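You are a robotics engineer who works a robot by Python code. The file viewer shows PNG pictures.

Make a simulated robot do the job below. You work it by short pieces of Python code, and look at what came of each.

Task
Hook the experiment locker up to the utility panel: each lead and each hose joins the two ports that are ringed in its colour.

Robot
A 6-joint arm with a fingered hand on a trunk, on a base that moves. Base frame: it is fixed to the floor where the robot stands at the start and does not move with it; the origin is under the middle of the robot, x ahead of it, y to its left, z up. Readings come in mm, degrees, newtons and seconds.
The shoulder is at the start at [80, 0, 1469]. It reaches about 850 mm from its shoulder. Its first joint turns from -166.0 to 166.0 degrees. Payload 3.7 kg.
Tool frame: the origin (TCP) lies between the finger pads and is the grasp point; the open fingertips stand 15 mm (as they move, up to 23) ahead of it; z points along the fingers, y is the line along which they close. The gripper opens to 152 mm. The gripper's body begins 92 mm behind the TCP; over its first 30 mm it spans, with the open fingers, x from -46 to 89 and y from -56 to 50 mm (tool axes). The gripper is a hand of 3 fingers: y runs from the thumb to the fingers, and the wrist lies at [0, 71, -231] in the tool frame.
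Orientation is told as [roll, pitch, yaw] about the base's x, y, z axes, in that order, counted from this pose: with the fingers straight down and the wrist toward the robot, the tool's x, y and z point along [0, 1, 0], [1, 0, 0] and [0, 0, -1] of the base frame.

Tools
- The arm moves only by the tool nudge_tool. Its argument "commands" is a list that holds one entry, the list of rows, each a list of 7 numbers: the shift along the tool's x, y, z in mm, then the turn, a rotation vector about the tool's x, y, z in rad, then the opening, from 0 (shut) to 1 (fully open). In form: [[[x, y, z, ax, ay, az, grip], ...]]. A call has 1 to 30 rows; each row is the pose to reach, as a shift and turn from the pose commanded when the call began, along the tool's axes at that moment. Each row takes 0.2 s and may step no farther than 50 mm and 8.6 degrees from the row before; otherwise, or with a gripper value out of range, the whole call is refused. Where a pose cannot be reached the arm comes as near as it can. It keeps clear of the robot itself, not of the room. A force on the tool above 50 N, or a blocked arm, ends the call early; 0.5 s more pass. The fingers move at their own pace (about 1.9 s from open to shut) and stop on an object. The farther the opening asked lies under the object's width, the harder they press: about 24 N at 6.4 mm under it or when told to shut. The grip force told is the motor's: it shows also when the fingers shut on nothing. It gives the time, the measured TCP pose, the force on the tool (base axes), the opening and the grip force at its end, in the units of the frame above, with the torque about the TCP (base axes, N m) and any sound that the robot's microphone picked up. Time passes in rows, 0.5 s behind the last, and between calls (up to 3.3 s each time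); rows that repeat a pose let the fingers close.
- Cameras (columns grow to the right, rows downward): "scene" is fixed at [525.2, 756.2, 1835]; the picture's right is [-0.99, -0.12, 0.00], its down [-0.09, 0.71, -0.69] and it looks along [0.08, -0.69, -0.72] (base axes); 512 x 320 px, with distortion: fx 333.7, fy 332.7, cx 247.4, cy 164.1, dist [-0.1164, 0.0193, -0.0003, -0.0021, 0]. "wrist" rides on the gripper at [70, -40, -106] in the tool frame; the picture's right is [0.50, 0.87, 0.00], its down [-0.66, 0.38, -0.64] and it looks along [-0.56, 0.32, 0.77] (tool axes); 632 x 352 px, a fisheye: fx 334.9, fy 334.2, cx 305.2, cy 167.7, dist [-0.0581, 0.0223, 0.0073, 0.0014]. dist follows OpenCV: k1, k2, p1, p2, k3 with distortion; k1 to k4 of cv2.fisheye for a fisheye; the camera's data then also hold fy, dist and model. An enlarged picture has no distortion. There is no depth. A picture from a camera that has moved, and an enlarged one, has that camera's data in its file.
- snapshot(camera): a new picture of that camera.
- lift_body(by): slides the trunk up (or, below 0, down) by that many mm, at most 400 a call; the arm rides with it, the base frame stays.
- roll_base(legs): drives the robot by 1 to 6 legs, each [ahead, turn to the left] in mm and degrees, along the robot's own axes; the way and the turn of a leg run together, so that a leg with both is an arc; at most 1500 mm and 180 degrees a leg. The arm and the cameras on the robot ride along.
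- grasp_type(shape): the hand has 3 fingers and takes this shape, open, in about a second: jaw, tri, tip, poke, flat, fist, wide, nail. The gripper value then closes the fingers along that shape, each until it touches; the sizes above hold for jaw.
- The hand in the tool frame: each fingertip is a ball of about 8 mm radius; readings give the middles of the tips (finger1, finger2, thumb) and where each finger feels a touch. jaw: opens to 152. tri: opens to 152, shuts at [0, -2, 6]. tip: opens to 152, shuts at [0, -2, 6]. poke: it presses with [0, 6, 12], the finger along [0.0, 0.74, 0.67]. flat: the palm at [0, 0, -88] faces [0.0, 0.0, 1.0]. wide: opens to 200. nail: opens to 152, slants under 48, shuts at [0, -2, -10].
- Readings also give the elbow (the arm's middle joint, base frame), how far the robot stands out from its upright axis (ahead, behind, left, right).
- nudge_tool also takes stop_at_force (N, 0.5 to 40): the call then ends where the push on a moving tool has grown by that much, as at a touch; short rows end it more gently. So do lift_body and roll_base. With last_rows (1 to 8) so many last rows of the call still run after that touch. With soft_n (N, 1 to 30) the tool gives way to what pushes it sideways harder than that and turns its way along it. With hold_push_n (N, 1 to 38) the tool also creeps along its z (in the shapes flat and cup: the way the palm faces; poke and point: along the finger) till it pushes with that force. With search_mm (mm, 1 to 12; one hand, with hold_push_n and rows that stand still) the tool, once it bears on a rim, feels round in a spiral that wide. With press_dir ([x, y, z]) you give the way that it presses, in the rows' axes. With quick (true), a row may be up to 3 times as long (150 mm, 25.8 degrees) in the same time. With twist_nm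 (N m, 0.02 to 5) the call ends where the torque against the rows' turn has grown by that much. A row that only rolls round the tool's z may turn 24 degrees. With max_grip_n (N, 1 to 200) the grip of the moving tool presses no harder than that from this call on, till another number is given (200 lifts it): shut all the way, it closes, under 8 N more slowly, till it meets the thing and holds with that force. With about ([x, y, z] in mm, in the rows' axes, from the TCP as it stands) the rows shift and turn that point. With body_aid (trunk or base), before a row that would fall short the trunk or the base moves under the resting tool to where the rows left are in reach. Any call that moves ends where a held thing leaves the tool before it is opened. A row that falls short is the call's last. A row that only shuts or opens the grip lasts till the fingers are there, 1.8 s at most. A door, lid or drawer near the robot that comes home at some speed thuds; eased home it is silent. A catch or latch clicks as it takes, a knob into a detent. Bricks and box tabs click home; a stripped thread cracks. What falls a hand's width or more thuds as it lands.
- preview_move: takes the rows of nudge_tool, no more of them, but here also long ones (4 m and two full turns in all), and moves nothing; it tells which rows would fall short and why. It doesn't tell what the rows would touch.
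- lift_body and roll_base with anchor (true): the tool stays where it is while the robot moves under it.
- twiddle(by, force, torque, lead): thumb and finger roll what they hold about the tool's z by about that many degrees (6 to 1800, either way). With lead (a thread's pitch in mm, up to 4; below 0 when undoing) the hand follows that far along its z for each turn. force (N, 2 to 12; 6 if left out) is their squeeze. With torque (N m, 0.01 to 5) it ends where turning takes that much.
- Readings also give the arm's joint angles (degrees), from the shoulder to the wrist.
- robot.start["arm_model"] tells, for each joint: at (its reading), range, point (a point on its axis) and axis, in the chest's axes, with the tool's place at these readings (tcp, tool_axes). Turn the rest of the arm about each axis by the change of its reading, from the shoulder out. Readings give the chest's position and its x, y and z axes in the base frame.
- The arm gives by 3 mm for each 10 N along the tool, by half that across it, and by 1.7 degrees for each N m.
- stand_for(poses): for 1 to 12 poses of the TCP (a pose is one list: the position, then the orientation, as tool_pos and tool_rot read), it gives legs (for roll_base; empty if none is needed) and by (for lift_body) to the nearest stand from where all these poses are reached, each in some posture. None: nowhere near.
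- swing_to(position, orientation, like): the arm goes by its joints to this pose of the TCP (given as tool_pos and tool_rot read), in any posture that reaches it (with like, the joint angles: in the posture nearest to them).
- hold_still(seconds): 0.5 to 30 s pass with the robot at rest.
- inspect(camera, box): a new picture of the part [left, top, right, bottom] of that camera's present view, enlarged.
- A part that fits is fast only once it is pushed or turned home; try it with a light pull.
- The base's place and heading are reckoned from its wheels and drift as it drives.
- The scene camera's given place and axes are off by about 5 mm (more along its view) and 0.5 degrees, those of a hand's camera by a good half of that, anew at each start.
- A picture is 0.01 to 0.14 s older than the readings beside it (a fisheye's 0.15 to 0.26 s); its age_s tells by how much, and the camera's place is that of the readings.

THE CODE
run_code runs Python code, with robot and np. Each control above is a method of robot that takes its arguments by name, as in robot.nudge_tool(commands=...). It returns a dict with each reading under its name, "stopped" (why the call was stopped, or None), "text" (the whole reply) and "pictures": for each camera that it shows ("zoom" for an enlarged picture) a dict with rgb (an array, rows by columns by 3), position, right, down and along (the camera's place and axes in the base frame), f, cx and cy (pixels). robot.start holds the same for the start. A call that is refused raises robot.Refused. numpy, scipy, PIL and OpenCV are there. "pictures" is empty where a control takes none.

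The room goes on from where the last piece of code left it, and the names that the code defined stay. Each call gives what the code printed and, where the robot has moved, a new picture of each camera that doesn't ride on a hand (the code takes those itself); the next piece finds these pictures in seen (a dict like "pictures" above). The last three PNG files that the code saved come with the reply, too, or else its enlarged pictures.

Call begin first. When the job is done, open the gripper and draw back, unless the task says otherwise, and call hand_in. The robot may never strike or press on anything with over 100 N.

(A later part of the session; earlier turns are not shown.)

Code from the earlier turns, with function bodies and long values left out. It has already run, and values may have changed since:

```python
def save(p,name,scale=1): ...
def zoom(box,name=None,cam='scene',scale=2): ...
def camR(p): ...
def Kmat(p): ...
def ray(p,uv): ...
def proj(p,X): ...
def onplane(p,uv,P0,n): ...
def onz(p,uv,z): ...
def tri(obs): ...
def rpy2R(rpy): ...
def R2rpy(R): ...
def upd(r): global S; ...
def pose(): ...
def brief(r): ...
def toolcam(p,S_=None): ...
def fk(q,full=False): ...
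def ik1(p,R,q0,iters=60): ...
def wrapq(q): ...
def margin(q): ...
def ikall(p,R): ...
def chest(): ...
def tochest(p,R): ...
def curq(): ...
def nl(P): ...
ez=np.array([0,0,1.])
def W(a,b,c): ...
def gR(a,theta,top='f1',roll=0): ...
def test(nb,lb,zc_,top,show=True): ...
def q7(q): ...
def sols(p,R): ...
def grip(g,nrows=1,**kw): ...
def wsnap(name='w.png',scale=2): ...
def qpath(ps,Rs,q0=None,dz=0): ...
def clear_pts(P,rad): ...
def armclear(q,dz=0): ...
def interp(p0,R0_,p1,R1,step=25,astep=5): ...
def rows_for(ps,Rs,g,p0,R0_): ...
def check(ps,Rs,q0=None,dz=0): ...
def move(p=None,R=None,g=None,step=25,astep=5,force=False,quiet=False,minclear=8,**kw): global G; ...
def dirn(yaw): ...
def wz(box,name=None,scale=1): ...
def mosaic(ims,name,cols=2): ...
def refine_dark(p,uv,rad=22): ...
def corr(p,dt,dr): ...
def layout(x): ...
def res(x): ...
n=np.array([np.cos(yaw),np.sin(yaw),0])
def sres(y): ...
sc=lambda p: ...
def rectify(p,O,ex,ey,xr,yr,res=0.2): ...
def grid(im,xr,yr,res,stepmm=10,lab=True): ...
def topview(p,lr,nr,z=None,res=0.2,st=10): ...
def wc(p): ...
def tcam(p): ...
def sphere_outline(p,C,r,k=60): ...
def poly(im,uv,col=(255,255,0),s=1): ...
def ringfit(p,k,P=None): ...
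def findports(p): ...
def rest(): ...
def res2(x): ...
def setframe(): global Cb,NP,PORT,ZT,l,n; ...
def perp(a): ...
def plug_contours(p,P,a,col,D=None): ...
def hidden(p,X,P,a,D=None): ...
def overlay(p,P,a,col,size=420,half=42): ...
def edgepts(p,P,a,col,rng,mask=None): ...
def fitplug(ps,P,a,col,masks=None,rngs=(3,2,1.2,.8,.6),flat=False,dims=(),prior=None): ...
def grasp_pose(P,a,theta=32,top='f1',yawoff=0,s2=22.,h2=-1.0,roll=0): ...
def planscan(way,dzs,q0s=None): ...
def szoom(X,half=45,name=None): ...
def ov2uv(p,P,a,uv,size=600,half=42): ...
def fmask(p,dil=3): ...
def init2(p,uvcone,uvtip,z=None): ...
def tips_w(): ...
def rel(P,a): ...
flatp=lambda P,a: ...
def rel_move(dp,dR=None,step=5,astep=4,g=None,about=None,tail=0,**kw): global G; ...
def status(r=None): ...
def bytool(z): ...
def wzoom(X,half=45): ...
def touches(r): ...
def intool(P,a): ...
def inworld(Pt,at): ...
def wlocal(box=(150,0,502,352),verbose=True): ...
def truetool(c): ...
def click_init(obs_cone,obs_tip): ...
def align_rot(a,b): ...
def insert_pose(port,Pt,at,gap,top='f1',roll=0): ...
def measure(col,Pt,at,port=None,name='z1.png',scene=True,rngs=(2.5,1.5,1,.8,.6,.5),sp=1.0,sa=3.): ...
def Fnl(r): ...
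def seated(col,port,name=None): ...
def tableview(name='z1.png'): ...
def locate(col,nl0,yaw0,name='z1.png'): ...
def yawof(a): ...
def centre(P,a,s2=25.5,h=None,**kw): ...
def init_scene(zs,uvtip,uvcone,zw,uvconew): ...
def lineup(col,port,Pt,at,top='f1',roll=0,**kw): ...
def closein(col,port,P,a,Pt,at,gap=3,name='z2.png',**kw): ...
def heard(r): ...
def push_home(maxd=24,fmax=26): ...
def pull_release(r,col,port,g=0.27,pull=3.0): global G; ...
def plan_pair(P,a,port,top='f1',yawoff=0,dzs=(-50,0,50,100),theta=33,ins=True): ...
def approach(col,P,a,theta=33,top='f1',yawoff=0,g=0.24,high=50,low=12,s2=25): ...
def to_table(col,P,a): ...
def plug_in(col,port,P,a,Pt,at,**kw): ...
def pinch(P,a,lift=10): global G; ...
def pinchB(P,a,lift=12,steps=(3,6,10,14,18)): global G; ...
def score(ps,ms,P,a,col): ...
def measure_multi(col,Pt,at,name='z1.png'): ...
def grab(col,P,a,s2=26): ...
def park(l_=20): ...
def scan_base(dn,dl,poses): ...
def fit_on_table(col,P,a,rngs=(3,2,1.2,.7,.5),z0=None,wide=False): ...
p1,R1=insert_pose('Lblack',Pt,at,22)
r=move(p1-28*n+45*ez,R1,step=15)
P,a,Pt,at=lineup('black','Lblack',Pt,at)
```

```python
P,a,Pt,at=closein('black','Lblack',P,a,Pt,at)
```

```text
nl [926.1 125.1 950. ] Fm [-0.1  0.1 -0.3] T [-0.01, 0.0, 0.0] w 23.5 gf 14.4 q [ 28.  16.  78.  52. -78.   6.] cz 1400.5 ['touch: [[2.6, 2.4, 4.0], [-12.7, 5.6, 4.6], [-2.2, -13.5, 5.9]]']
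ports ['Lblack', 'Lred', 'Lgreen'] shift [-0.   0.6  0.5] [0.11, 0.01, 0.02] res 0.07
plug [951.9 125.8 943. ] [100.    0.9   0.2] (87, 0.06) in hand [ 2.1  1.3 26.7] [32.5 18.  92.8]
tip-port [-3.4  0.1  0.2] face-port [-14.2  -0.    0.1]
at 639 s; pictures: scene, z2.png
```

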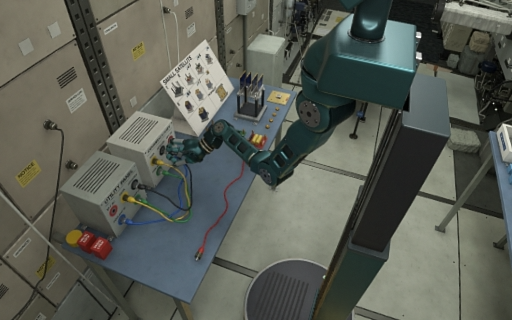

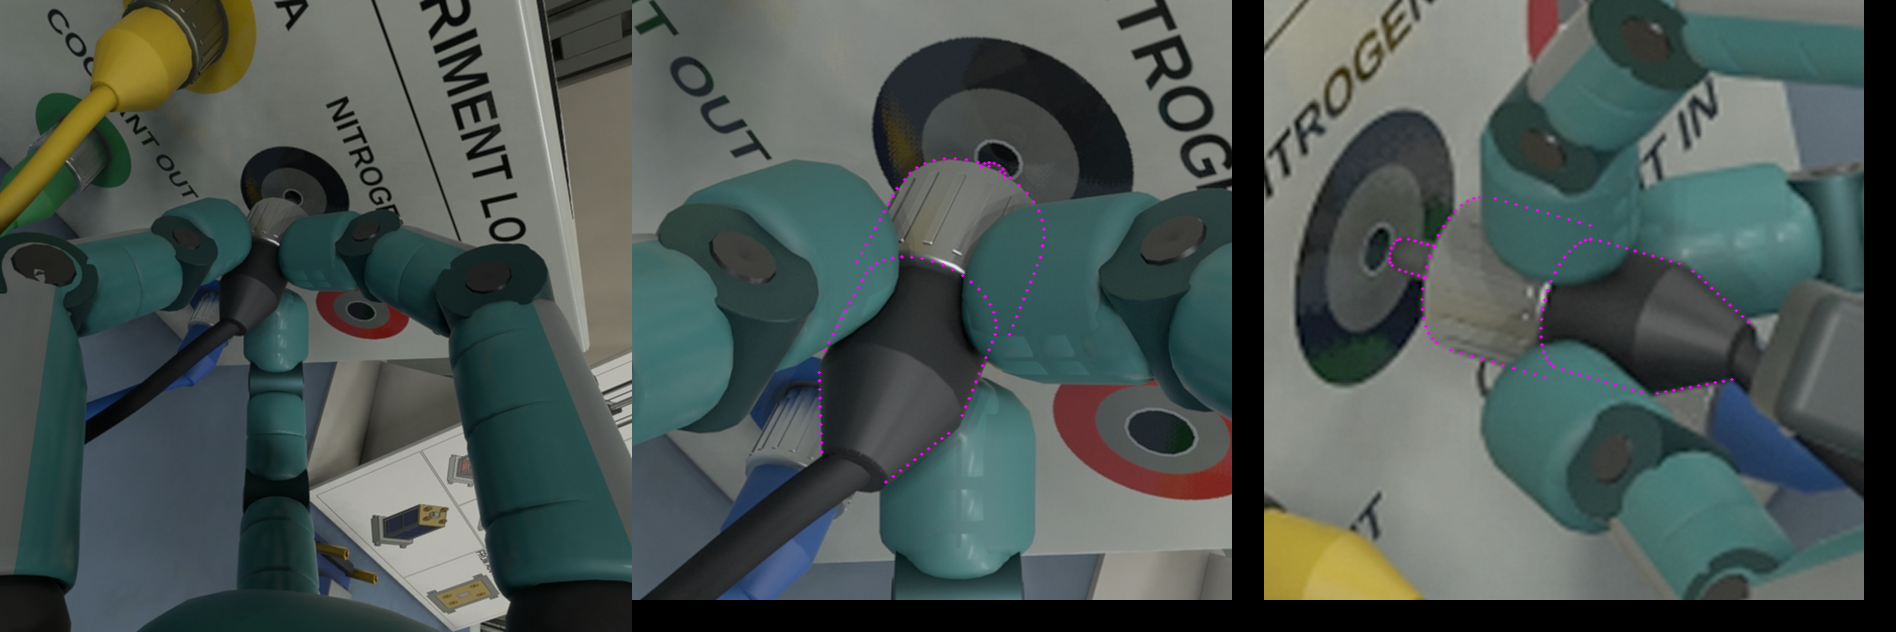

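```python
r,ok,P,a,Pt,at=plug_in('black','Lblack',P,a,Pt,at)
print(ok)
if ok: pull_release(r,'black','Lblack')
```

```text
nl [932.2 125.6 951.2] F [-2.3 -0.1 -0.3] T [-0.03, 0.03, 0.05] w 23.4 gf 19.6 q [ 27.  18.  76.  52. -77.   6.] cz 1400.6 ['touch: [[2.8, 4.6, 6.7], [-13.7, 6.2, 3.9], [-2.1, -12.9, 5.2]]', "stopped in row 11: the force on the tool changed by as much as was asked; the commanded pose now lies on the row's line, as far along as the tool got"]
nl [932.2 125.6 950.9] Fm [-2.3 -0.2  0.4] T [-0.02, -0.01, -0.02] w 23.7 gf 19.6 q [ 27.  18.  76.  52. -76.   6.] cz 1400.6 ['touch: [[3.0, 3.8, 7.0], [-13.8, 6.5, 4.2], [-2.5, -12.8, 4.8]]']
ports ['Lblack', 'Lred', 'Lgreen'] shift [ 0.6  0.4 -0.1] [0.07, -0.02, 0.08] res 0.03
plug [958.5 125.6 942.4] [100.   -1.4  -2.2] (79, 0.02) in hand [ 0.9  1.3 26.9] [28.7 18.5 94. ]
tip-port [ 3.1 -0.4 -0.7] face-port [-7.7 -0.3 -0.4]
nl [933.4 126.1 951.1] Fm [-5.3 -0.5  1.4] T [0.0, 0.01, -0.01] w 23.2 gf 20.1 q [ 27.  18.  76.  52. -76.   6.] cz 1399.5 ['touch: [[2.7, 4.1, 7.4], [-12.5, 6.2, 4.2], [-2.1, -12.4, 5.3]]']
nl [934.4 125.8 950.8] Fm [-7.4  0.2  1.8] T [0.01, 0.01, 0.01] w 23.8 gf 19.9 q [ 27.  18.  75.  52. -76.   6.] cz 1399.5 ['touch: [[3.5, 3.9, 7.3], [-12.8, 6.3, 4.0], [-3.2, -13.4, 5.2]]']
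nl [935.  126.8 949.8] Fm [-10.    0.5   2.5] T [0.02, -0.01, 0.02] w 23.8 gf 20.1 q [ 27.  18.  74.  53. -76.   6.] cz 1401.4 ['touch: [[2.8, 4.8, 7.9], [-13.2, 5.8, 4.1], [-2.2, -13.1, 5.3]]']
nl [936.  126.  950.3] Fm [-14.3   0.5   2.4] T [0.0, 0.0, 0.02] w 23.9 gf 19.6 q [ 27.  19.  74.  52. -76.   6.] cz 1400.5 ['touch: [[3.4, 3.5, 8.8], [-12.8, 5.1, 4.0], [-2.1, -12.8, 4.7]]']
nl [941.8 126.1 950.6] Fm [-12.7   0.6   1.4] T [0.04, 0.05, 0.0] w 24.3 gf 19.8 q [ 27.  20.  73.  52. -76.   6.] cz 1399.2 ['touch: [[2.6, 4.4, 7.0], [-13.3, 5.9, 4.2], [-1.2, -12.7, 5.1]]', 'heard: snap']
True
nl [939.9 125.1 949. ] Fm [-2.9  0.7  0.3] T [0.03, 0.03, 0.02] w 23.7 gf 20.3 q [ 27.  19.  74.  52. -76.   6.] cz 1400.1 ['touch: [[2.9, 3.2, 6.3], [-11.6, 6.6, 3.4], [-0.9, -13.1, 4.7]]']
nl [940.5 126.3 950.6] Fm [3.5 1.4 0.1] T [0.02, -0.05, -0.01] w 23.2 gf 19.9 q [ 27.  19.  74.  53. -76.   6.] cz 1400.2 ['touch: [[3.5, 2.6, 5.7], [-11.8, 6.0, 4.3], [-1.3, -13.1, 4.4]]']
Lblack face-port [ 0.3  0.1 -0. ] [99.8 -3.6 -4.2] (52, 0.1)
nl [939.4 124.7 953.3] Fm [ 0.3  0.6 -1.1] T [0.02, -0.02, 0.02] w 39.6 gf 0.1 q [ 27.  19.  75.  52. -76.   6.] cz 1400.4 []
nl [926.1 124.3 953.3] F [ 0.2  0.5 -0.3] T [0.03, 0.03, 0.01] w 39.7 gf 0.2 q [ 28.  16.  78.  52. -78.   7.] cz 1400.4 []
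nl [904.5 125.7 976.9] F [-0.2 -0.6 -1.4] T [0.01, 0.01, 0.01] w 39.7 gf 0.0 q [ 30.  13.  88.  52. -83.  11.] cz 1400.4 []
Lblack face-port [ 1.8  0.3 -0. ] [99.7  6.9  4.4] (94, 0.06)
at 658 s; pictures: scene, z1.png, z2.png
```

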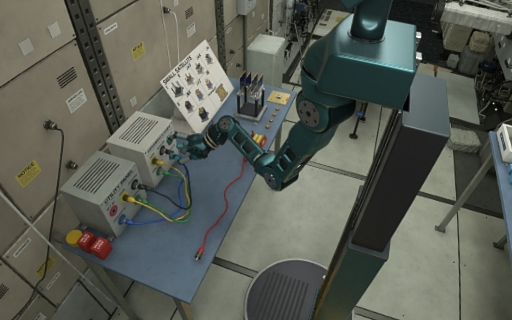

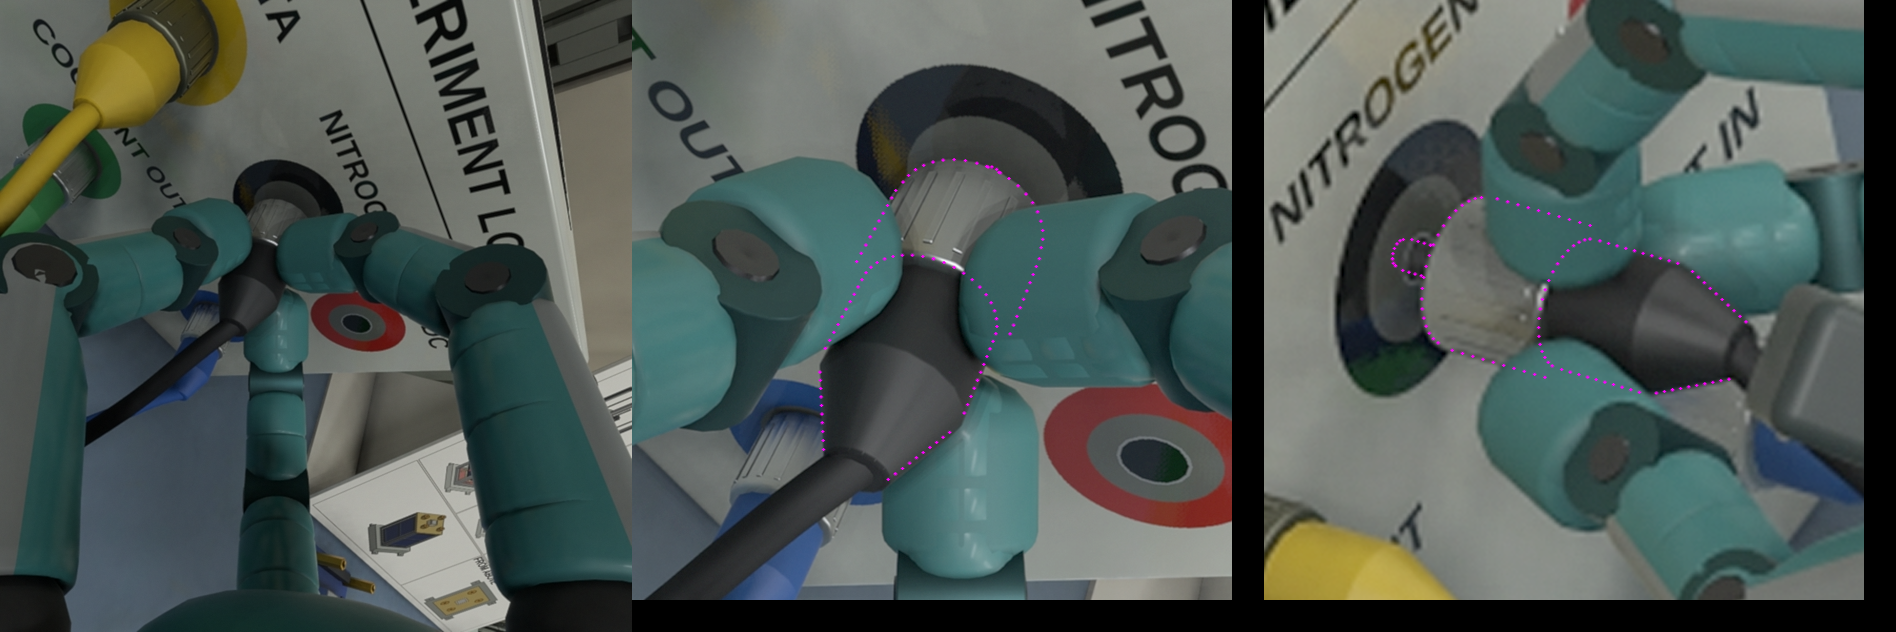

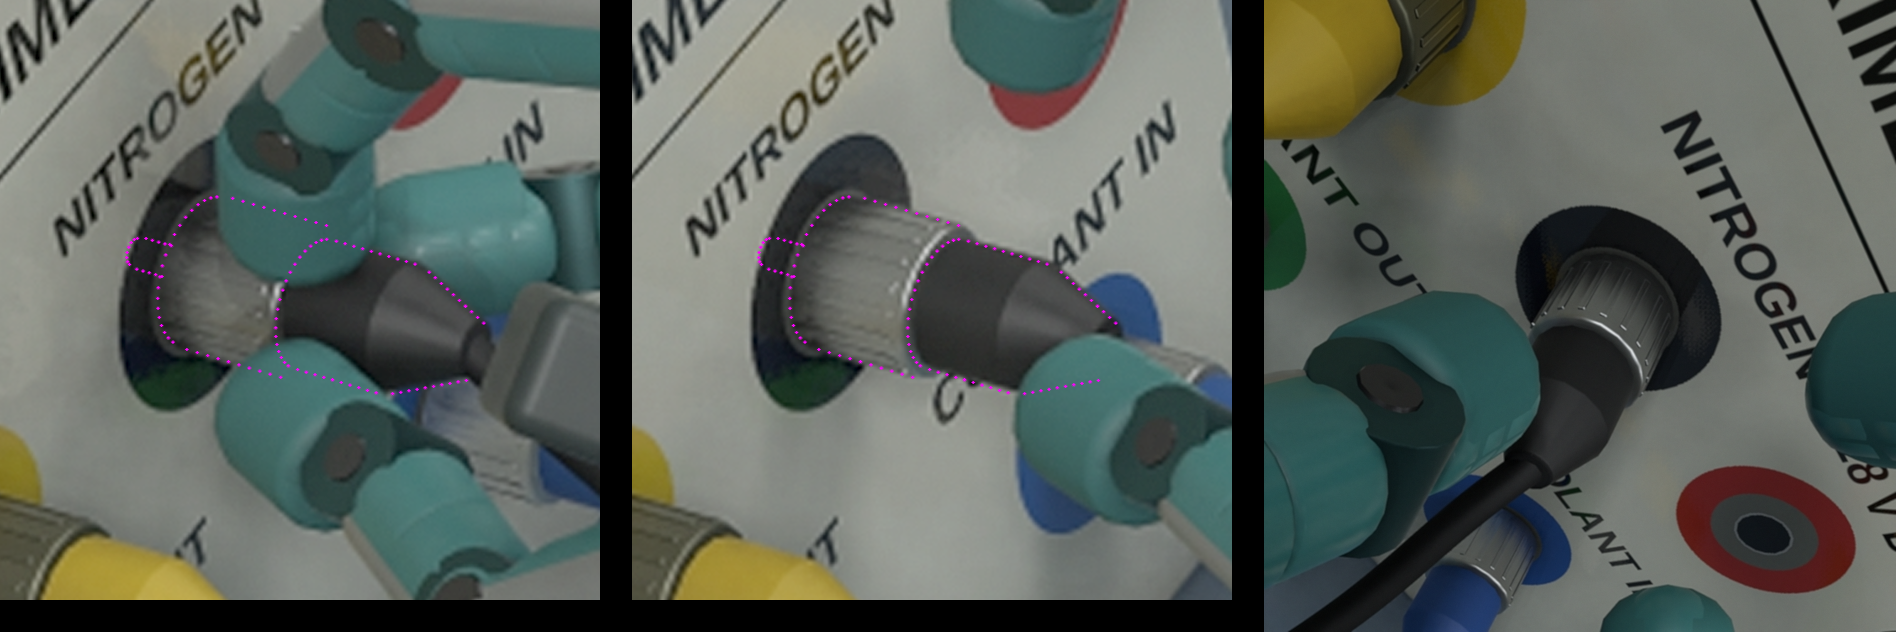

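```python
park()
PL,aL=locate('red',(665,437),92,'z2.png')
PR,aR=locate('red',(690,-76),-85,'z3.png')
print(plan_pair(PR,aR,'Lred','f1',0,(-50,0,30),33))
for yo in (0,-10,-20):
    print('yawoff',yo);plan_pair(PL,aL,'Ured','f1',yo,(0,40,60,80),33)
```

```text
nl [ 875.8  124.  1040.6] F [ 0.1 -1.1 -0.8] T [-0.02, -0.01, -0.01] w 39.7 gf 0.0 q [ 32.  11. 105.  52. -94.  21.] cz 1400.4 []
nl [ 828.4   19.6 1060. ] F [0.5 0.2 0. ] T [-0.01, -0.01, -0.03] w 39.7 gf 0.0 q [ 33.  12. 118.  33. -94.  58.] cz 1400.4 []
red [664.1 439.4 835.8] yaw 91.8 (135, 0.11)
red [687.8 -71.7 835.8] yaw -88.0 (111, 0.08)
cz 1350 [ 27.  -4. 111.  -9. -61. 105.] {'ok': True, 'margin': np.float64(18.6), 'clear': array([184., 165., 124.,  83.,  29.,  83.]), 'qend': array([ 33.,  26.,  74.,  54., -84.,   6.])} maxstep 7.0
cz 1400 [ 27.  -5. 101. -11. -51. 107.] {'ok': True, 'margin': np.float64(24.6), 'clear': array([228., 185., 124.,  83.,  29.,  83.]), 'qend': array([ 33.,  26.,  62.,  55., -77.,  -3.])} maxstep 8.0
cz 1430 [ 27.  -4.  94. -12. -44. 109.] {'ok': True, 'margin': np.float64(28.3), 'clear': array([256., 196., 124.,  83.,  29.,  83.]), 'qend': array([ 33.,  28.,  52.,  57., -73., -10.])} maxstep 9.0
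None
yawoff 0
cz 1480 [   1.   13.   61.   28. -111.  -49.] {'ok': True, 'margin': np.float64(3.7), 'clear': array([291., 213., 124.,  83.,  29.,  89.]), 'qend': array([-19.,  20.,  54.,  44., -28.,  26.])} maxstep 15.0
yawoff -10
cz 1460 [   2.    6.   75.   35. -113.  -37.] {'ok': True, 'margin': np.float64(1.7), 'clear': array([275., 193., 124.,  83.,  29.,  89.]), 'qend': array([-19.,  19.,  61.,  38., -32.,  33.])} maxstep 9.0
cz 1480 [   2.    7.   69.   34. -109.  -40.] {'ok': True, 'margin': np.float64(5.8), 'clear': array([291., 205., 124.,  83.,  29.,  89.]), 'qend': array([-19.,  20.,  54.,  44., -28.,  26.])} maxstep 11.0
yawoff -20
cz 1440 [   3.   -0.   87.   40. -112.  -25.] {'ok': True, 'margin': np.float64(2.7), 'clear': array([257., 187., 124.,  83.,  29.,  89.]), 'qend': array([-19.,  17.,  67.,  33., -36.,  39.])} maxstep 9.0
cz 1460 [   3.    0.   82.   39. -109.  -28.] {'ok': True, 'margin': np.float64(6.2), 'clear': array([275., 196., 124.,  83.,  29.,  89.]), 'qend': array([-19.,  19.,  61.,  38., -32.,  33.])} maxstep 9.0
cz 1480 [   3.    2.   76.   38. -105.  -32.] {'ok': True, 'margin': np.float64(9.9), 'clear': array([294., 205., 124.,  83.,  29.,  89.]), 'qend': array([-19.,  20.,  54.,  44., -28.,  26.])} maxstep 10.0
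at 662 s; pictures: scene, z1.png, z2.png, z3.png
```

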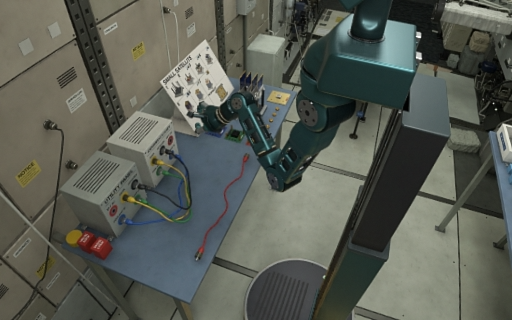

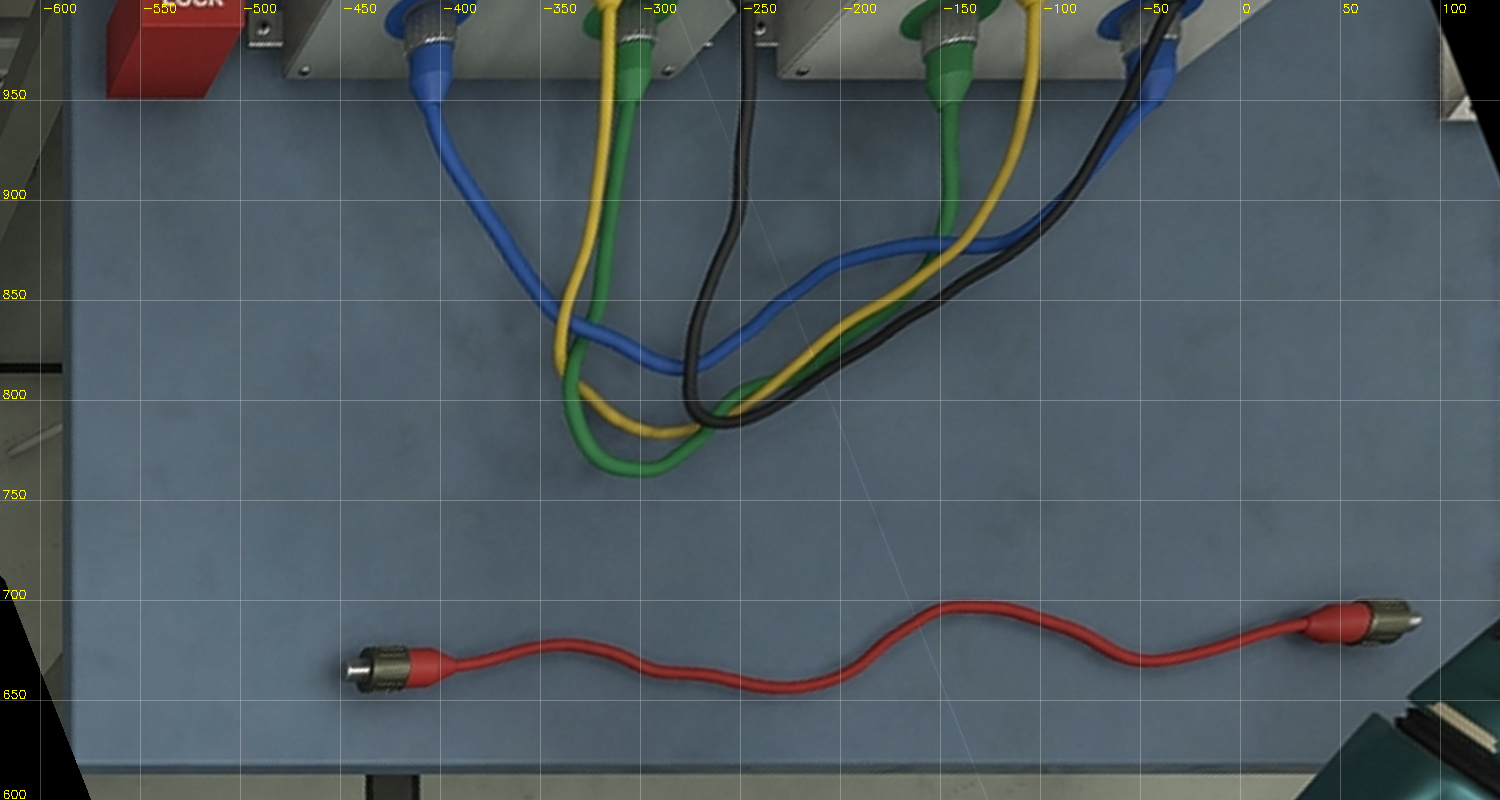

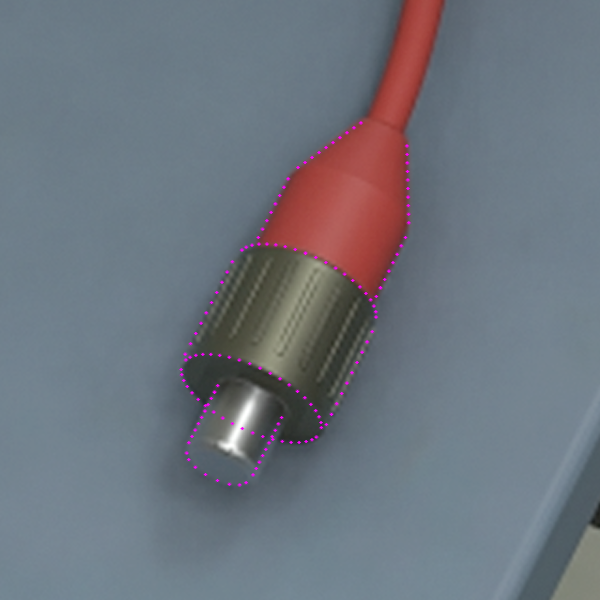

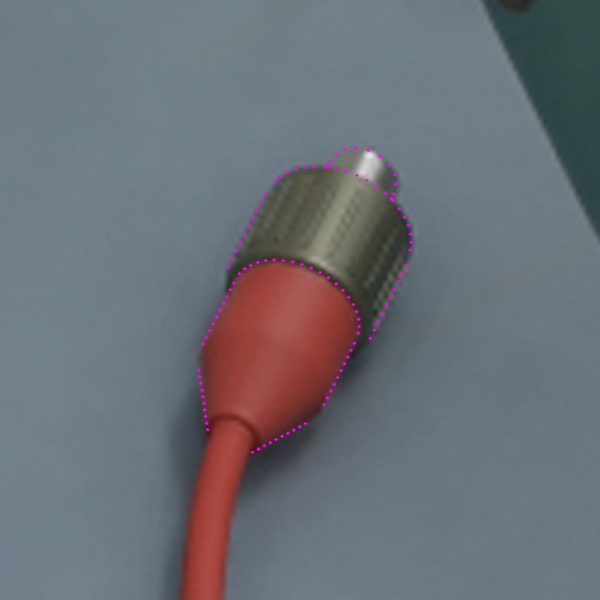

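```python
r=move(W(800,300,1050),gR(dirn(10),33))
r=upd(robot.lift_body(by=78));status(r)
r=move(W(740,380,1000),gR(dirn(40),35))
for th in (33,35,37):
  for yo in (-8,-12,-16,-20):
    pg,Rg=grasp_pose(PL,aL,th,'f1',yawoff=yo,s2=25,h2=-3)
    p0,R0_=pose()
    out=[]
    for hh in (0,12,30,50):
        ps,Rs=interp(p0,R0_,pg+hh*ez,Rg,25,5); c=check(ps,Rs); out.append(float(c['margin']))
    print(th,yo,out,c['qend'])
```

```text
nl [ 799.1  298.7 1050.3] F [-0.4 -0.3 -0.6] T [-0.01, 0.0, 0.02] w 39.7 gf 0.1 q [   8.    2.  129.   44. -105.   46.] cz 1400.4 []
nl [ 799.4  299.9 1126.9] F [ 0.6  0.3 -0.1] T [-0.01, 0.04, -0.03] w 39.7 gf 0.0 q [   8.    2.  129.   44. -105.   46.] cz 1477.4 []
nl [ 740.3  381.1 1001.8] F [-0.3 -0.2  0. ] T [0.01, 0.0, -0.03] w 39.7 gf 0.1 q [   5.   -4.  107.   47. -103.   10.] cz 1477.4 []
33 -8 [8.4, 7.5, 5.7, 3.3] [   2.    8.   68.   33. -110.  -41.]
33 -12 [9.6, 8.7, 7.1, 4.8] [   3.    6.   71.   35. -109.  -38.]
33 -16 [10.7, 10.0, 8.6, 6.4] [   3.    4.   74.   36. -108.  -35.]
33 -20 [11.4, 11.1, 10.0, 8.2] [   3.    2.   77.   38. -106.  -31.]
35 -8 [8.1, 7.2, 5.4, 2.9] [   1.    8.   70.   32. -111.  -39.]
35 -12 [9.3, 8.4, 6.8, 4.3] [   2.    6.   73.   34. -110.  -36.]
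35 -16 [10.4, 9.7, 8.2, 6.0] [   2.    4.   76.   35. -108.  -32.]
35 -20 [11.3, 10.8, 9.7, 7.7] [   2.    1.   78.   37. -106.  -29.]
37 -8 [7.9, 6.9, 5.0, 2.4] [   0.    8.   72.   31. -112.  -37.]
37 -12 [9.0, 8.2, 6.4, 3.9] [   1.    6.   74.   33. -110.  -33.]
37 -16 [10.2, 9.4, 7.9, 5.5] [   1.    4.   77.   34. -109.  -30.]
37 -20 [11.1, 10.6, 9.3, 7.2] [   1.    1.   80.   36. -107.  -27.]
at 668 s; pictures: scene
```

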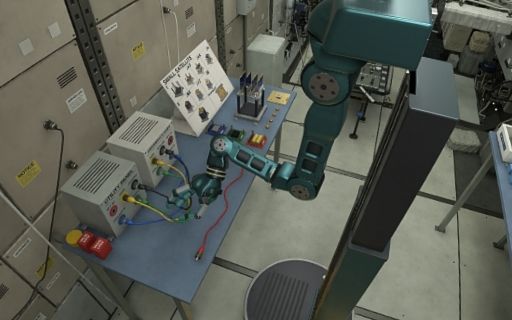

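```python
r=move(W(690,405,930),gR(dirn(62),33),step=15)
P,a=approach('red',PL+W(1,-3,0),aL,theta=33,yawoff=-9,g=0.22,high=38,low=12)
```

```text
nl [688.5 407.1 929.4] F [-0.5  0.1  0.2] T [0.0, -0.01, 0.02] w 39.7 gf 0.1 q [   5.   -1.   88.   43. -107.  -19.] cz 1477.4 []
nl [667.2 408.8 883.7] F [-0.3  0.3 -0.2] T [0.04, 0.01, 0.01] w 32.1 gf 0.0 q [   3.    9.   65.   32. -108.  -44.] cz 1477.3 []
nl [666.5 413.  871.4] F [ 0.4  0.4 -0.8] T [0.01, 0.02, 0.0] w 32.1 gf 0.0 q [   2.   10.   61.   32. -105.  -44.] cz 1477.3 []
nl [665.6 411.1 857.7] F [ 0.4 -0.4 -0.2] T [0.0, 0.01, 0.03] w 32.1 gf 0.1 q [   3.   12.   54.   31. -101.  -47.] cz 1477.8 []
plug [665.5 434.6 834.1] yaw 92.6 (76, 96) tips rel [[-5.3, -2.0, 41.3], [-28.5, -19.7, 10.4], [-21.8, 22.0, 9.9]]
at 673 s; pictures: scene, z1.png
```

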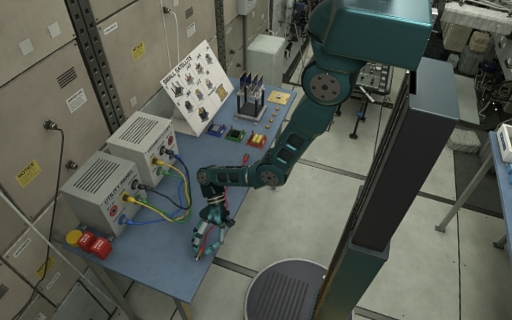

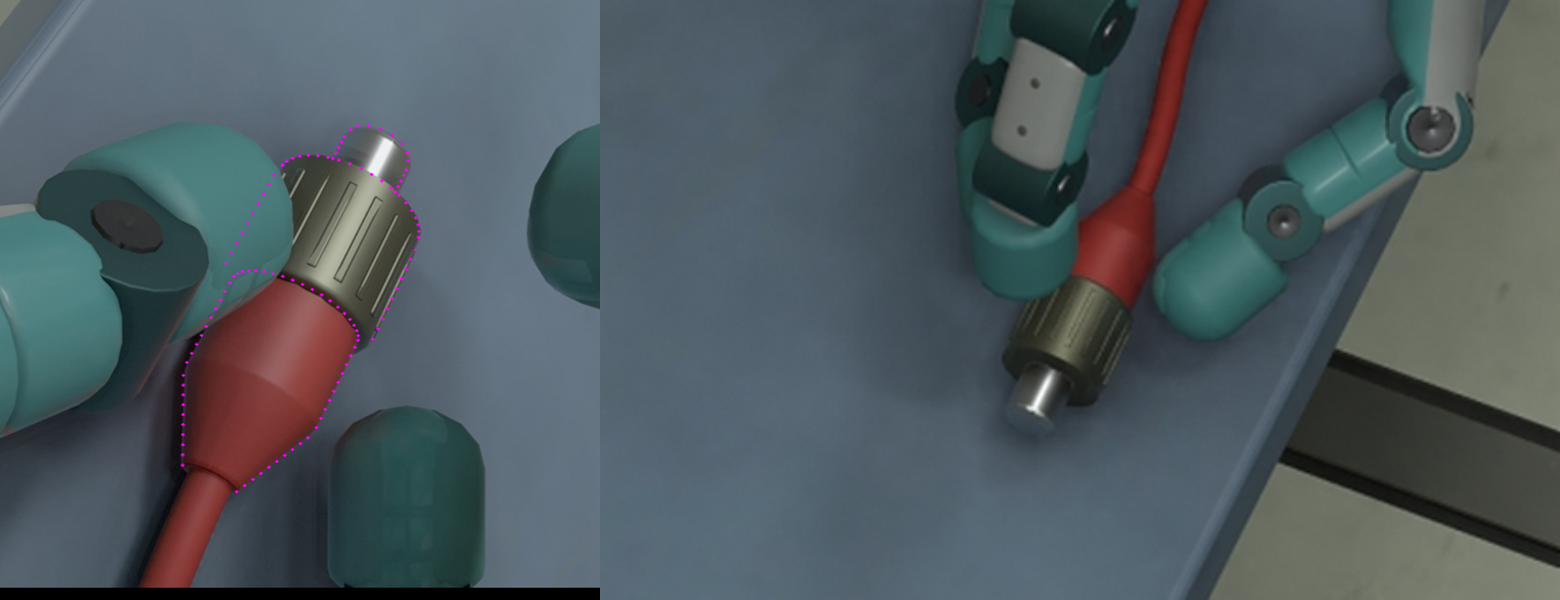

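```python
mid=np.mean(tips_w()[1:],0)
r=rel_move(np.zeros(3),dR=ez*np.radians(4),about=mid,astep=2,tail=2)
centre(P,a,s2=26,h=4)
P,a,im0=fit_on_table('red',P,a,z0=833)
m=rel(P,a)[1:].mean(0)
if abs(m[1])>1.5 or abs(m[0]+26)>1.5: centre(P,a,s2=26,h=3)
P,a,im=to_table('red',P,a)
print(rel(P,a))
mosaic([im0,im],'z1.png',2)
```

```text
nl [665.4 411.  857.9] Fm [-0.4  0.1  0.1] T [0.0, 0.0, -0.01] w 32.1 gf 0.0 q [   2.   15.   49.   29. -102.  -51.] cz 1477.8 []
nl [666.7 410.9 850. ] F [ 0.5 -0.5  0.1] T [0.02, -0.01, 0.0] w 32.1 gf 0.1 q [  2.  16.  45.  29. -99. -52.] cz 1477.8 []
plug [665.3 434.8 831.9] yaw 92.5 (80, 100) tips rel [[-5.7, -1.9, 35.8], [-27.2, -21.1, 4.7], [-23.5, 20.9, 4.3]]
nl [666.8 411.1 850.1] Fm [-0.1  0.2 -0.1] T [-0.01, -0.04, -0.03] w 27.0 gf 0.1 q [  2.  16.  45.  29. -99. -52.] cz 1477.8 []
nl [666.9 411.9 845. ] Fm [ 0.2 -0.2 -0.7] T [0.0, -0.03, 0.0] w 27.9 gf 0.0 q [  2.  18.  42.  29. -97. -53.] cz 1477.8 []
nl [666.6 411.8 842.9] Fm [-0.3  0.3  0. ] T [-0.02, 0.02, -0.02] w 27.9 gf 0.1 q [  2.  18.  41.  29. -97. -53.] cz 1477.8 []
nl [667.2 412.2 842.8] Fm [-0.1  0.   0.2] T [0.0, -0.03, 0.04] w 27.9 gf 0.0 q [  2.  18.  40.  29. -96. -54.] cz 1477.8 ['touch: [-, -, [-4.2, -24.3, 16.7]]']
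nl [665.7 412.  841.3] Fm [-0.2 -0.4  4.5] T [0.03, 0.04, 0.05] w 28.2 gf 0.1 q [  2.  18.  39.  29. -96. -54.] cz 1477.8 ['touch: [-, [-26.0, 10.1, 12.0], [-6.2, -22.8, 15.6]]']
plug [664.3 436.  832.8] yaw 92.6 (74, 87) tips rel [[-7.0, -2.3, 23.5], [-27.3, -18.9, -4.1], [-22.9, 18.4, -3.8]]
[[ -7.   -2.3  23.5]
 [-27.3 -18.9  -4.1]
 [-22.9  18.4  -3.8]]
at 682 s; pictures: scene, z1.png
```

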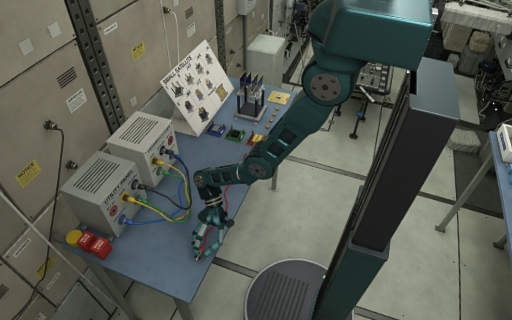

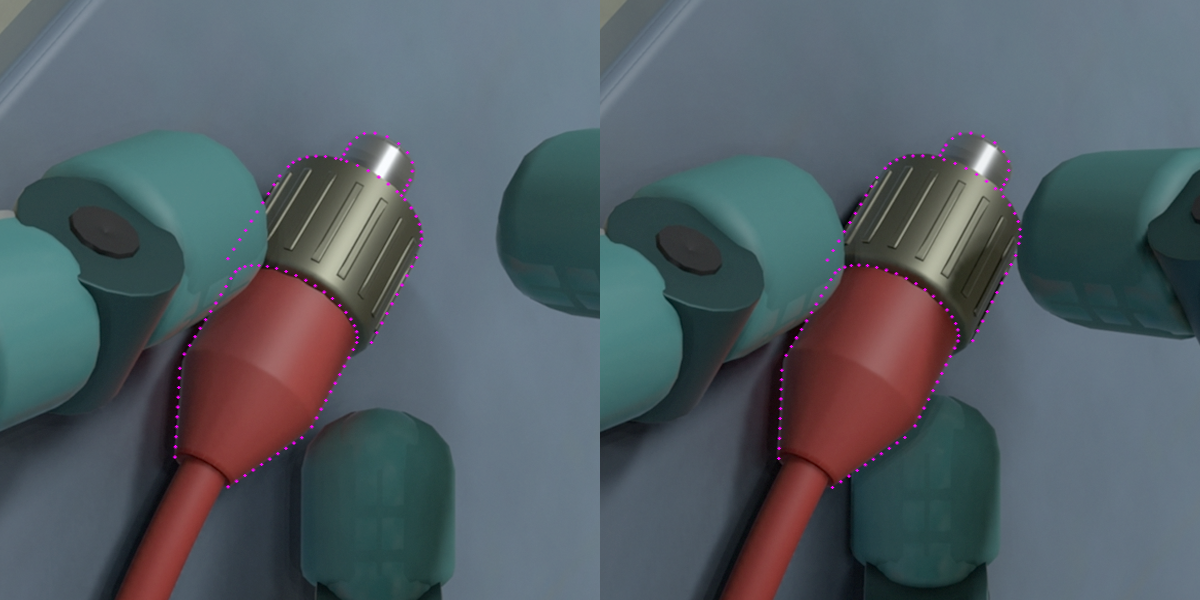

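```python
z3,z4=pinchB(P,a,lift=10,steps=(3,6,10,14)); mosaic([z3,z4],'z1.png',2)
```

```text
nl [666.8 412.7 840.7] Fm [-0.4 -0.2  1.9] T [-0.02, 0.0, -0.03] w 26.1 gf 3.7 q [  2.  19.  39.  29. -96. -54.] cz 1477.8 ['touch: [-, [-14.4, 4.3, 4.8], [-3.5, -15.8, 7.6]]']
[[12.4, 6.6, 3.7], [-16.5, 9.8, 5.1], [-0.1, -19.6, 4.6]]
nl [667.8 412.1 849.6] Fm [-0.1  0.1 -0.2] T [-0.01, 0.01, -0.01] w 25.3 gf 3.1 q [  2.  16.  45.  29. -99. -52.] cz 1477.8 ['touch: [-, [-14.0, 4.0, 5.0], [-3.2, -14.5, 6.5]]']
[[13.0, 8.3, 4.0], [-16.5, 9.8, 5.1], [0.0, -20.1, 5.9]]
nl [667.9 412.1 849.6] Fm [ 0.  -0.1 -0.5] T [0.0, -0.01, 0.04] w 24.8 gf 3.4 q [  2.  16.  45.  29. -99. -52.] cz 1477.8 ['touch: [-, [-13.6, 3.9, 4.6], [-2.8, -14.6, 5.4]]']
[[13.0, 8.3, 4.0], [-16.8, 10.3, 5.8], [0.0, -20.1, 5.9]]
nl [667.9 412.1 849.6] Fm [-0.1  0.  -0.1] T [0.0, -0.02, 0.0] w 25.0 gf 3.7 q [  2.  16.  45.  29. -99. -52.] cz 1477.8 ['touch: [-, [-14.4, 3.8, 5.5], [-2.8, -13.6, 6.4]]']
[[13.0, 8.3, 4.0], [-16.8, 10.3, 5.8], [0.0, -20.1, 5.9]]
nl [667.9 412.1 849.6] Fm [ 0.   0.2 -0.4] T [0.03, 0.01, 0.01] w 24.1 gf 4.9 q [  2.  16.  45.  29. -99. -52.] cz 1477.8 ['touch: [-, [-14.2, 3.7, 5.6], [-2.6, -14.0, 5.9]]']
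[[11.4, 6.5, 2.8], [-16.4, 9.5, 5.9], [0.0, -20.1, 5.9]]
nl [667.9 412.1 849.6] Fm [-0.4  0.  -0.3] T [0.02, 0.0, -0.02] w 23.0 gf 9.6 q [  2.  16.  45.  29. -99. -52.] cz 1477.8 ['touch: [[4.8, 2.2, 6.6], [-13.3, 3.6, 5.1], [-3.7, -14.4, 6.1]]']
[[9.4, 4.9, 2.0], [-15.9, 9.5, 4.8], [0.6, -19.7, 5.7]]
at 691 s; pictures: scene, z1.png
```

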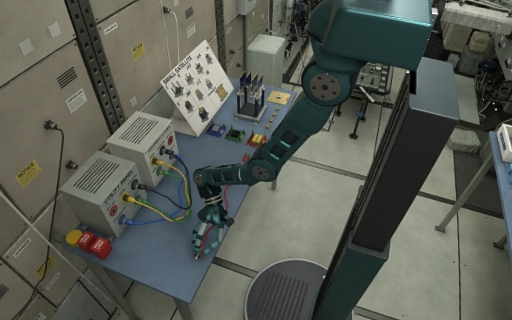

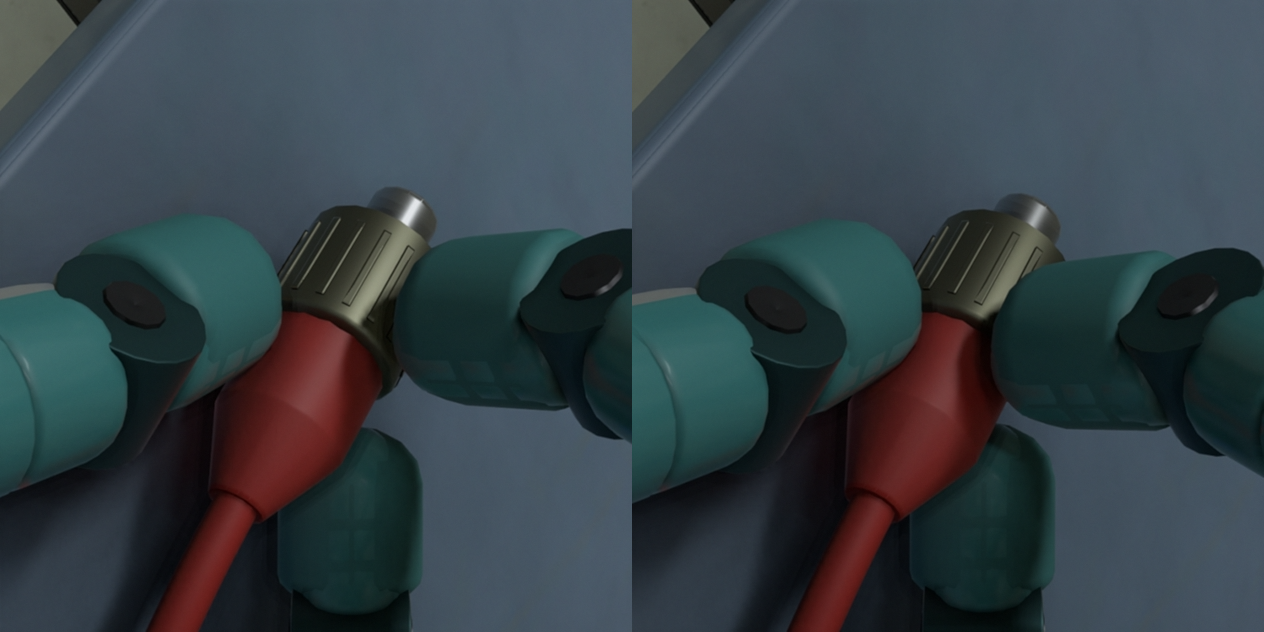

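```python
for yw in (-105,-120,-135):
    print(yw);plan_pair(W(710,20,833),dirn(yw),'Lred','f1',0,(-80,-50,0),33)
print([ (j.get('range')) for j in robot.start['arm_model']['joints']] if isinstance(robot.start['arm_model'],dict) and 'joints' in robot.start['arm_model'] else robot.start['arm_model'])
```

```text
-105
cz 1398 [  3.   5.  90. -38. -67. 150.] {'ok': True, 'margin': np.float64(13.3), 'clear': array([227., 160., 121.,  80.,  26.,  83.]), 'qend': array([ 33.,  27.,  62.,  55., -77.,  -3.])} maxstep 10.0
cz 1428 [  3.   6.  83. -40. -62. 155.] {'ok': True, 'margin': np.float64(7.1), 'clear': array([250., 175., 121.,  80.,  26.,  83.]), 'qend': array([ 33.,  28.,  52.,  57., -73., -10.])} maxstep 11.0
cz 1478 [  3.   8.  68. -46. -53. 165.] {'ok': True, 'margin': np.float64(-8.5), 'clear': array([290., 203., 121.,  80.,  26.,  83.]), 'qend': array([ 33.,  39.,  18.,  65., -62., -32.])} maxstep 24.0
cz 1478 [  3.   8.  68. 134.  53. -15.] {'ok': True, 'margin': np.float64(-81.5), 'clear': array([290., 203., 121.,  80.,  26.,  83.]), 'qend': array([  33.,   39.,   18.,  245.,   62., -211.])} maxstep 23.0
-120
cz 1398 [  4.  15.  77. -44. -74. 165.] {'ok': True, 'margin': np.float64(-1.8), 'clear': array([215., 165., 121.,  80.,  26.,  83.]), 'qend': array([ 33.,  27.,  62.,  55., -77.,  -3.])} maxstep 10.0
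cz 1428 [  4.  16.  69. -45. -69. 170.] {'ok': True, 'margin': np.float64(-9.1), 'clear': array([243., 183., 121.,  80.,  26.,  83.]), 'qend': array([ 33.,  28.,  52.,  57., -73., -10.])} maxstep 11.0
-135
{'at': [0.0, 7.58, 0.0, 65.62, -0.01, -113.19, -0.01], 'range': [[-164.0, 164.0], [-66.0, 124.0], [0.0, 0.0], [2.0, 147.0], [-164.0, 164.0], [-115.0, 55.0], [-172.0, 172.0]], 'point': [[80.0, 0.0, 94.3], [80.0, 0.0, -3.9], [93.5, 0.0, -105.4], [159.8, 0.0, -337.6], [229.8, 0.0, -395.4], [400.1, 0.0, -446.9], [355.1, 0.0, -500.5]], 'axis': [[0.0, 0.0, -1.0], [0.0, -1.0, 0.0], [0.0, 0.0, 0.0], [0.0, -1.0, 0.0], [0.9573, 0.0, -0.2891], [0.0001, -1.0, 0.0002], [-0.6427, -0.0002, -0.7661]], 'slides': [False, False, False, False, False, False, False], 'tcp': [329.5, 0.0, -677.5], 'tool_axes': [[-0.0001, 1.0, -0.0001], [1.0, 0.0001, 0.0001], [0.0001, -0.0001, -1.0]]}
at 691 s; pictures: none, as the robot has not moved
```

```python
r=rel_move(6*ez,step=3)
r=rel_move(W(62,-10,0),dR=ez*np.radians(-33),step=6,astep=3,tail=2)
r=rel_move(-11*ez,step=3,tail=3)
for i in range(6):
    if Fnl(r)[2]>1.2: break
    r=rel_move(-1.3*ez,step=1,tail=3)
```

```text
nl [666.8 411.7 854.7] F [-0.3 -0.1  0.8] T [-0.01, 0.0, 0.0] w 22.7 gf 9.6 q [   2.   15.   48.   29. -101.  -51.] cz 1477.8 ['touch: [[5.0, 2.3, 7.0], [-12.8, 4.1, 5.2], [-2.3, -14.0, 5.2]]']
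nl [727.7 403.5 857. ] Fm [ 0.1 -0.1 -0.4] T [0.03, -0.01, 0.04] w 22.3 gf 9.0 q [  4.   6.  62.  44. -87. -26.] cz 1477.8 ['touch: [[3.7, 2.2, 6.7], [-13.1, 4.2, 5.2], [-3.0, -14.3, 5.7]]']
nl [728.8 401.5 847.1] Fm [ 0.2 -0.1 -0.8] T [0.02, -0.02, 0.02] w 22.5 gf 9.9 q [  4.   7.  57.  44. -85. -28.] cz 1477.8 ['touch: [[4.2, 2.0, 5.6], [-12.8, 3.8, 5.7], [-3.2, -14.5, 6.1]]']
nl [728.6 401.9 844.6] Fm [ 0.1 -0.  -0.5] T [0.0, 0.0, 0.02] w 23.1 gf 10.1 q [  4.   8.  57.  44. -85. -28.] cz 1477.8 ['touch: [[4.7, 1.9, 6.5], [-13.3, 4.0, 4.9], [-2.6, -13.8, 5.5]]']
nl [729.6 401.4 843.8] Fm [-0.2  0.3 -0.2] T [-0.03, -0.03, 0.01] w 23.5 gf 9.7 q [  4.   8.  56.  44. -84. -29.] cz 1477.8 ['touch: [[3.8, 1.8, 7.4], [-12.4, 2.9, 5.0], [-2.8, -13.7, 5.3]]']
nl [729.1 401.9 842.8] Fm [0.2 0.2 0.5] T [0.01, -0.01, 0.01] w 23.4 gf 9.9 q [  4.   8.  56.  44. -84. -29.] cz 1477.8 ['touch: [[4.4, 2.0, 6.4], [-12.4, 3.6, 5.1], [-2.2, -14.7, 5.3]]']
nl [728.7 401.9 842.5] Fm [ 0.3 -0.2  1.4] T [0.03, -0.05, -0.03] w 23.5 gf 10.4 q [  4.   8.  55.  44. -84. -29.] cz 1477.8 ['touch: [[6.4, 3.0, 8.1], [-13.3, 3.3, 6.2], [-3.4, -13.4, 4.7]]']
at 703 s; pictures: scene
```

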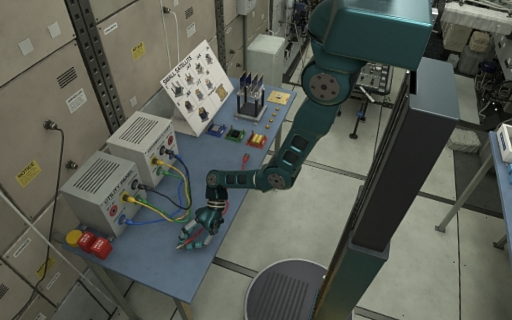

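```python
G=0.21;r=grip(G,2,max_grip_n=200);status(r)
r=rel_move(12*ez,step=4)
r=rel_move(50*ez,step=12)
r=move(W(770,340,1050),gR(dirn(20),33))
r=move(W(800,200,1130),gR(dirn(-10),33))
r=upd(robot.lift_body(by=-72));status(r)
r=move(W(830,20,1060),gR(dirn(-35),33))
tableview()
PR,aR=locate('red',(688,-72),-88,'z2.png')
```

```text
nl [728.9 401.9 842.6] Fm [ 0.1 -0.1  1.2] T [-0.01, -0.04, 0.04] w 33.0 gf 0.1 q [  4.   8.  55.  44. -84. -29.] cz 1477.8 ['touch: [-, [-26.5, 10.6, 11.6], [-4.5, -24.3, 13.6]]']
nl [729.9 401.5 852.5] F [-0.6  0.6  0.7] T [-0.04, 0.02, 0.03] w 33.3 gf 0.0 q [  4.   7.  60.  44. -86. -27.] cz 1477.8 []
nl [727.5 399.7 901.1] F [-0.1  0.2  1. ] T [0.01, -0.01, -0.06] w 31.8 gf 0.1 q [  5.   2.  77.  44. -96. -18.] cz 1477.8 []
nl [ 769.1  341.3 1052.9] F [0.3 0.2 0. ] T [-0.03, 0.02, -0.01] w 31.8 gf 0.0 q [  5.  -6. 120.  45. -96.  29.] cz 1477.8 []
nl [ 800.9  199.3 1128.3] F [-0.2 -0.4 -0.4] T [0.02, 0.0, 0.02] w 31.8 gf 0.0 q [  18.    0.  132.   38. -100.   52.] cz 1477.8 []
nl [ 800.6  200.1 1058.9] F [-0.5  0.4  0. ] T [0.01, 0.01, 0.0] w 31.8 gf 0.0 q [  18.    0.  132.   38. -100.   52.] cz 1405.6 []
nl [ 828.4   20.9 1057.9] F [-0.4  0.4  0.4] T [0.01, 0.03, 0.01] w 31.8 gf 0.1 q [ 33.  11. 117.  33. -92.  57.] cz 1405.6 []
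red [687.8 -71.7 835.8] yaw -88.1 (111, 0.07)
at 714 s; pictures: scene, z1.png, z2.png
```

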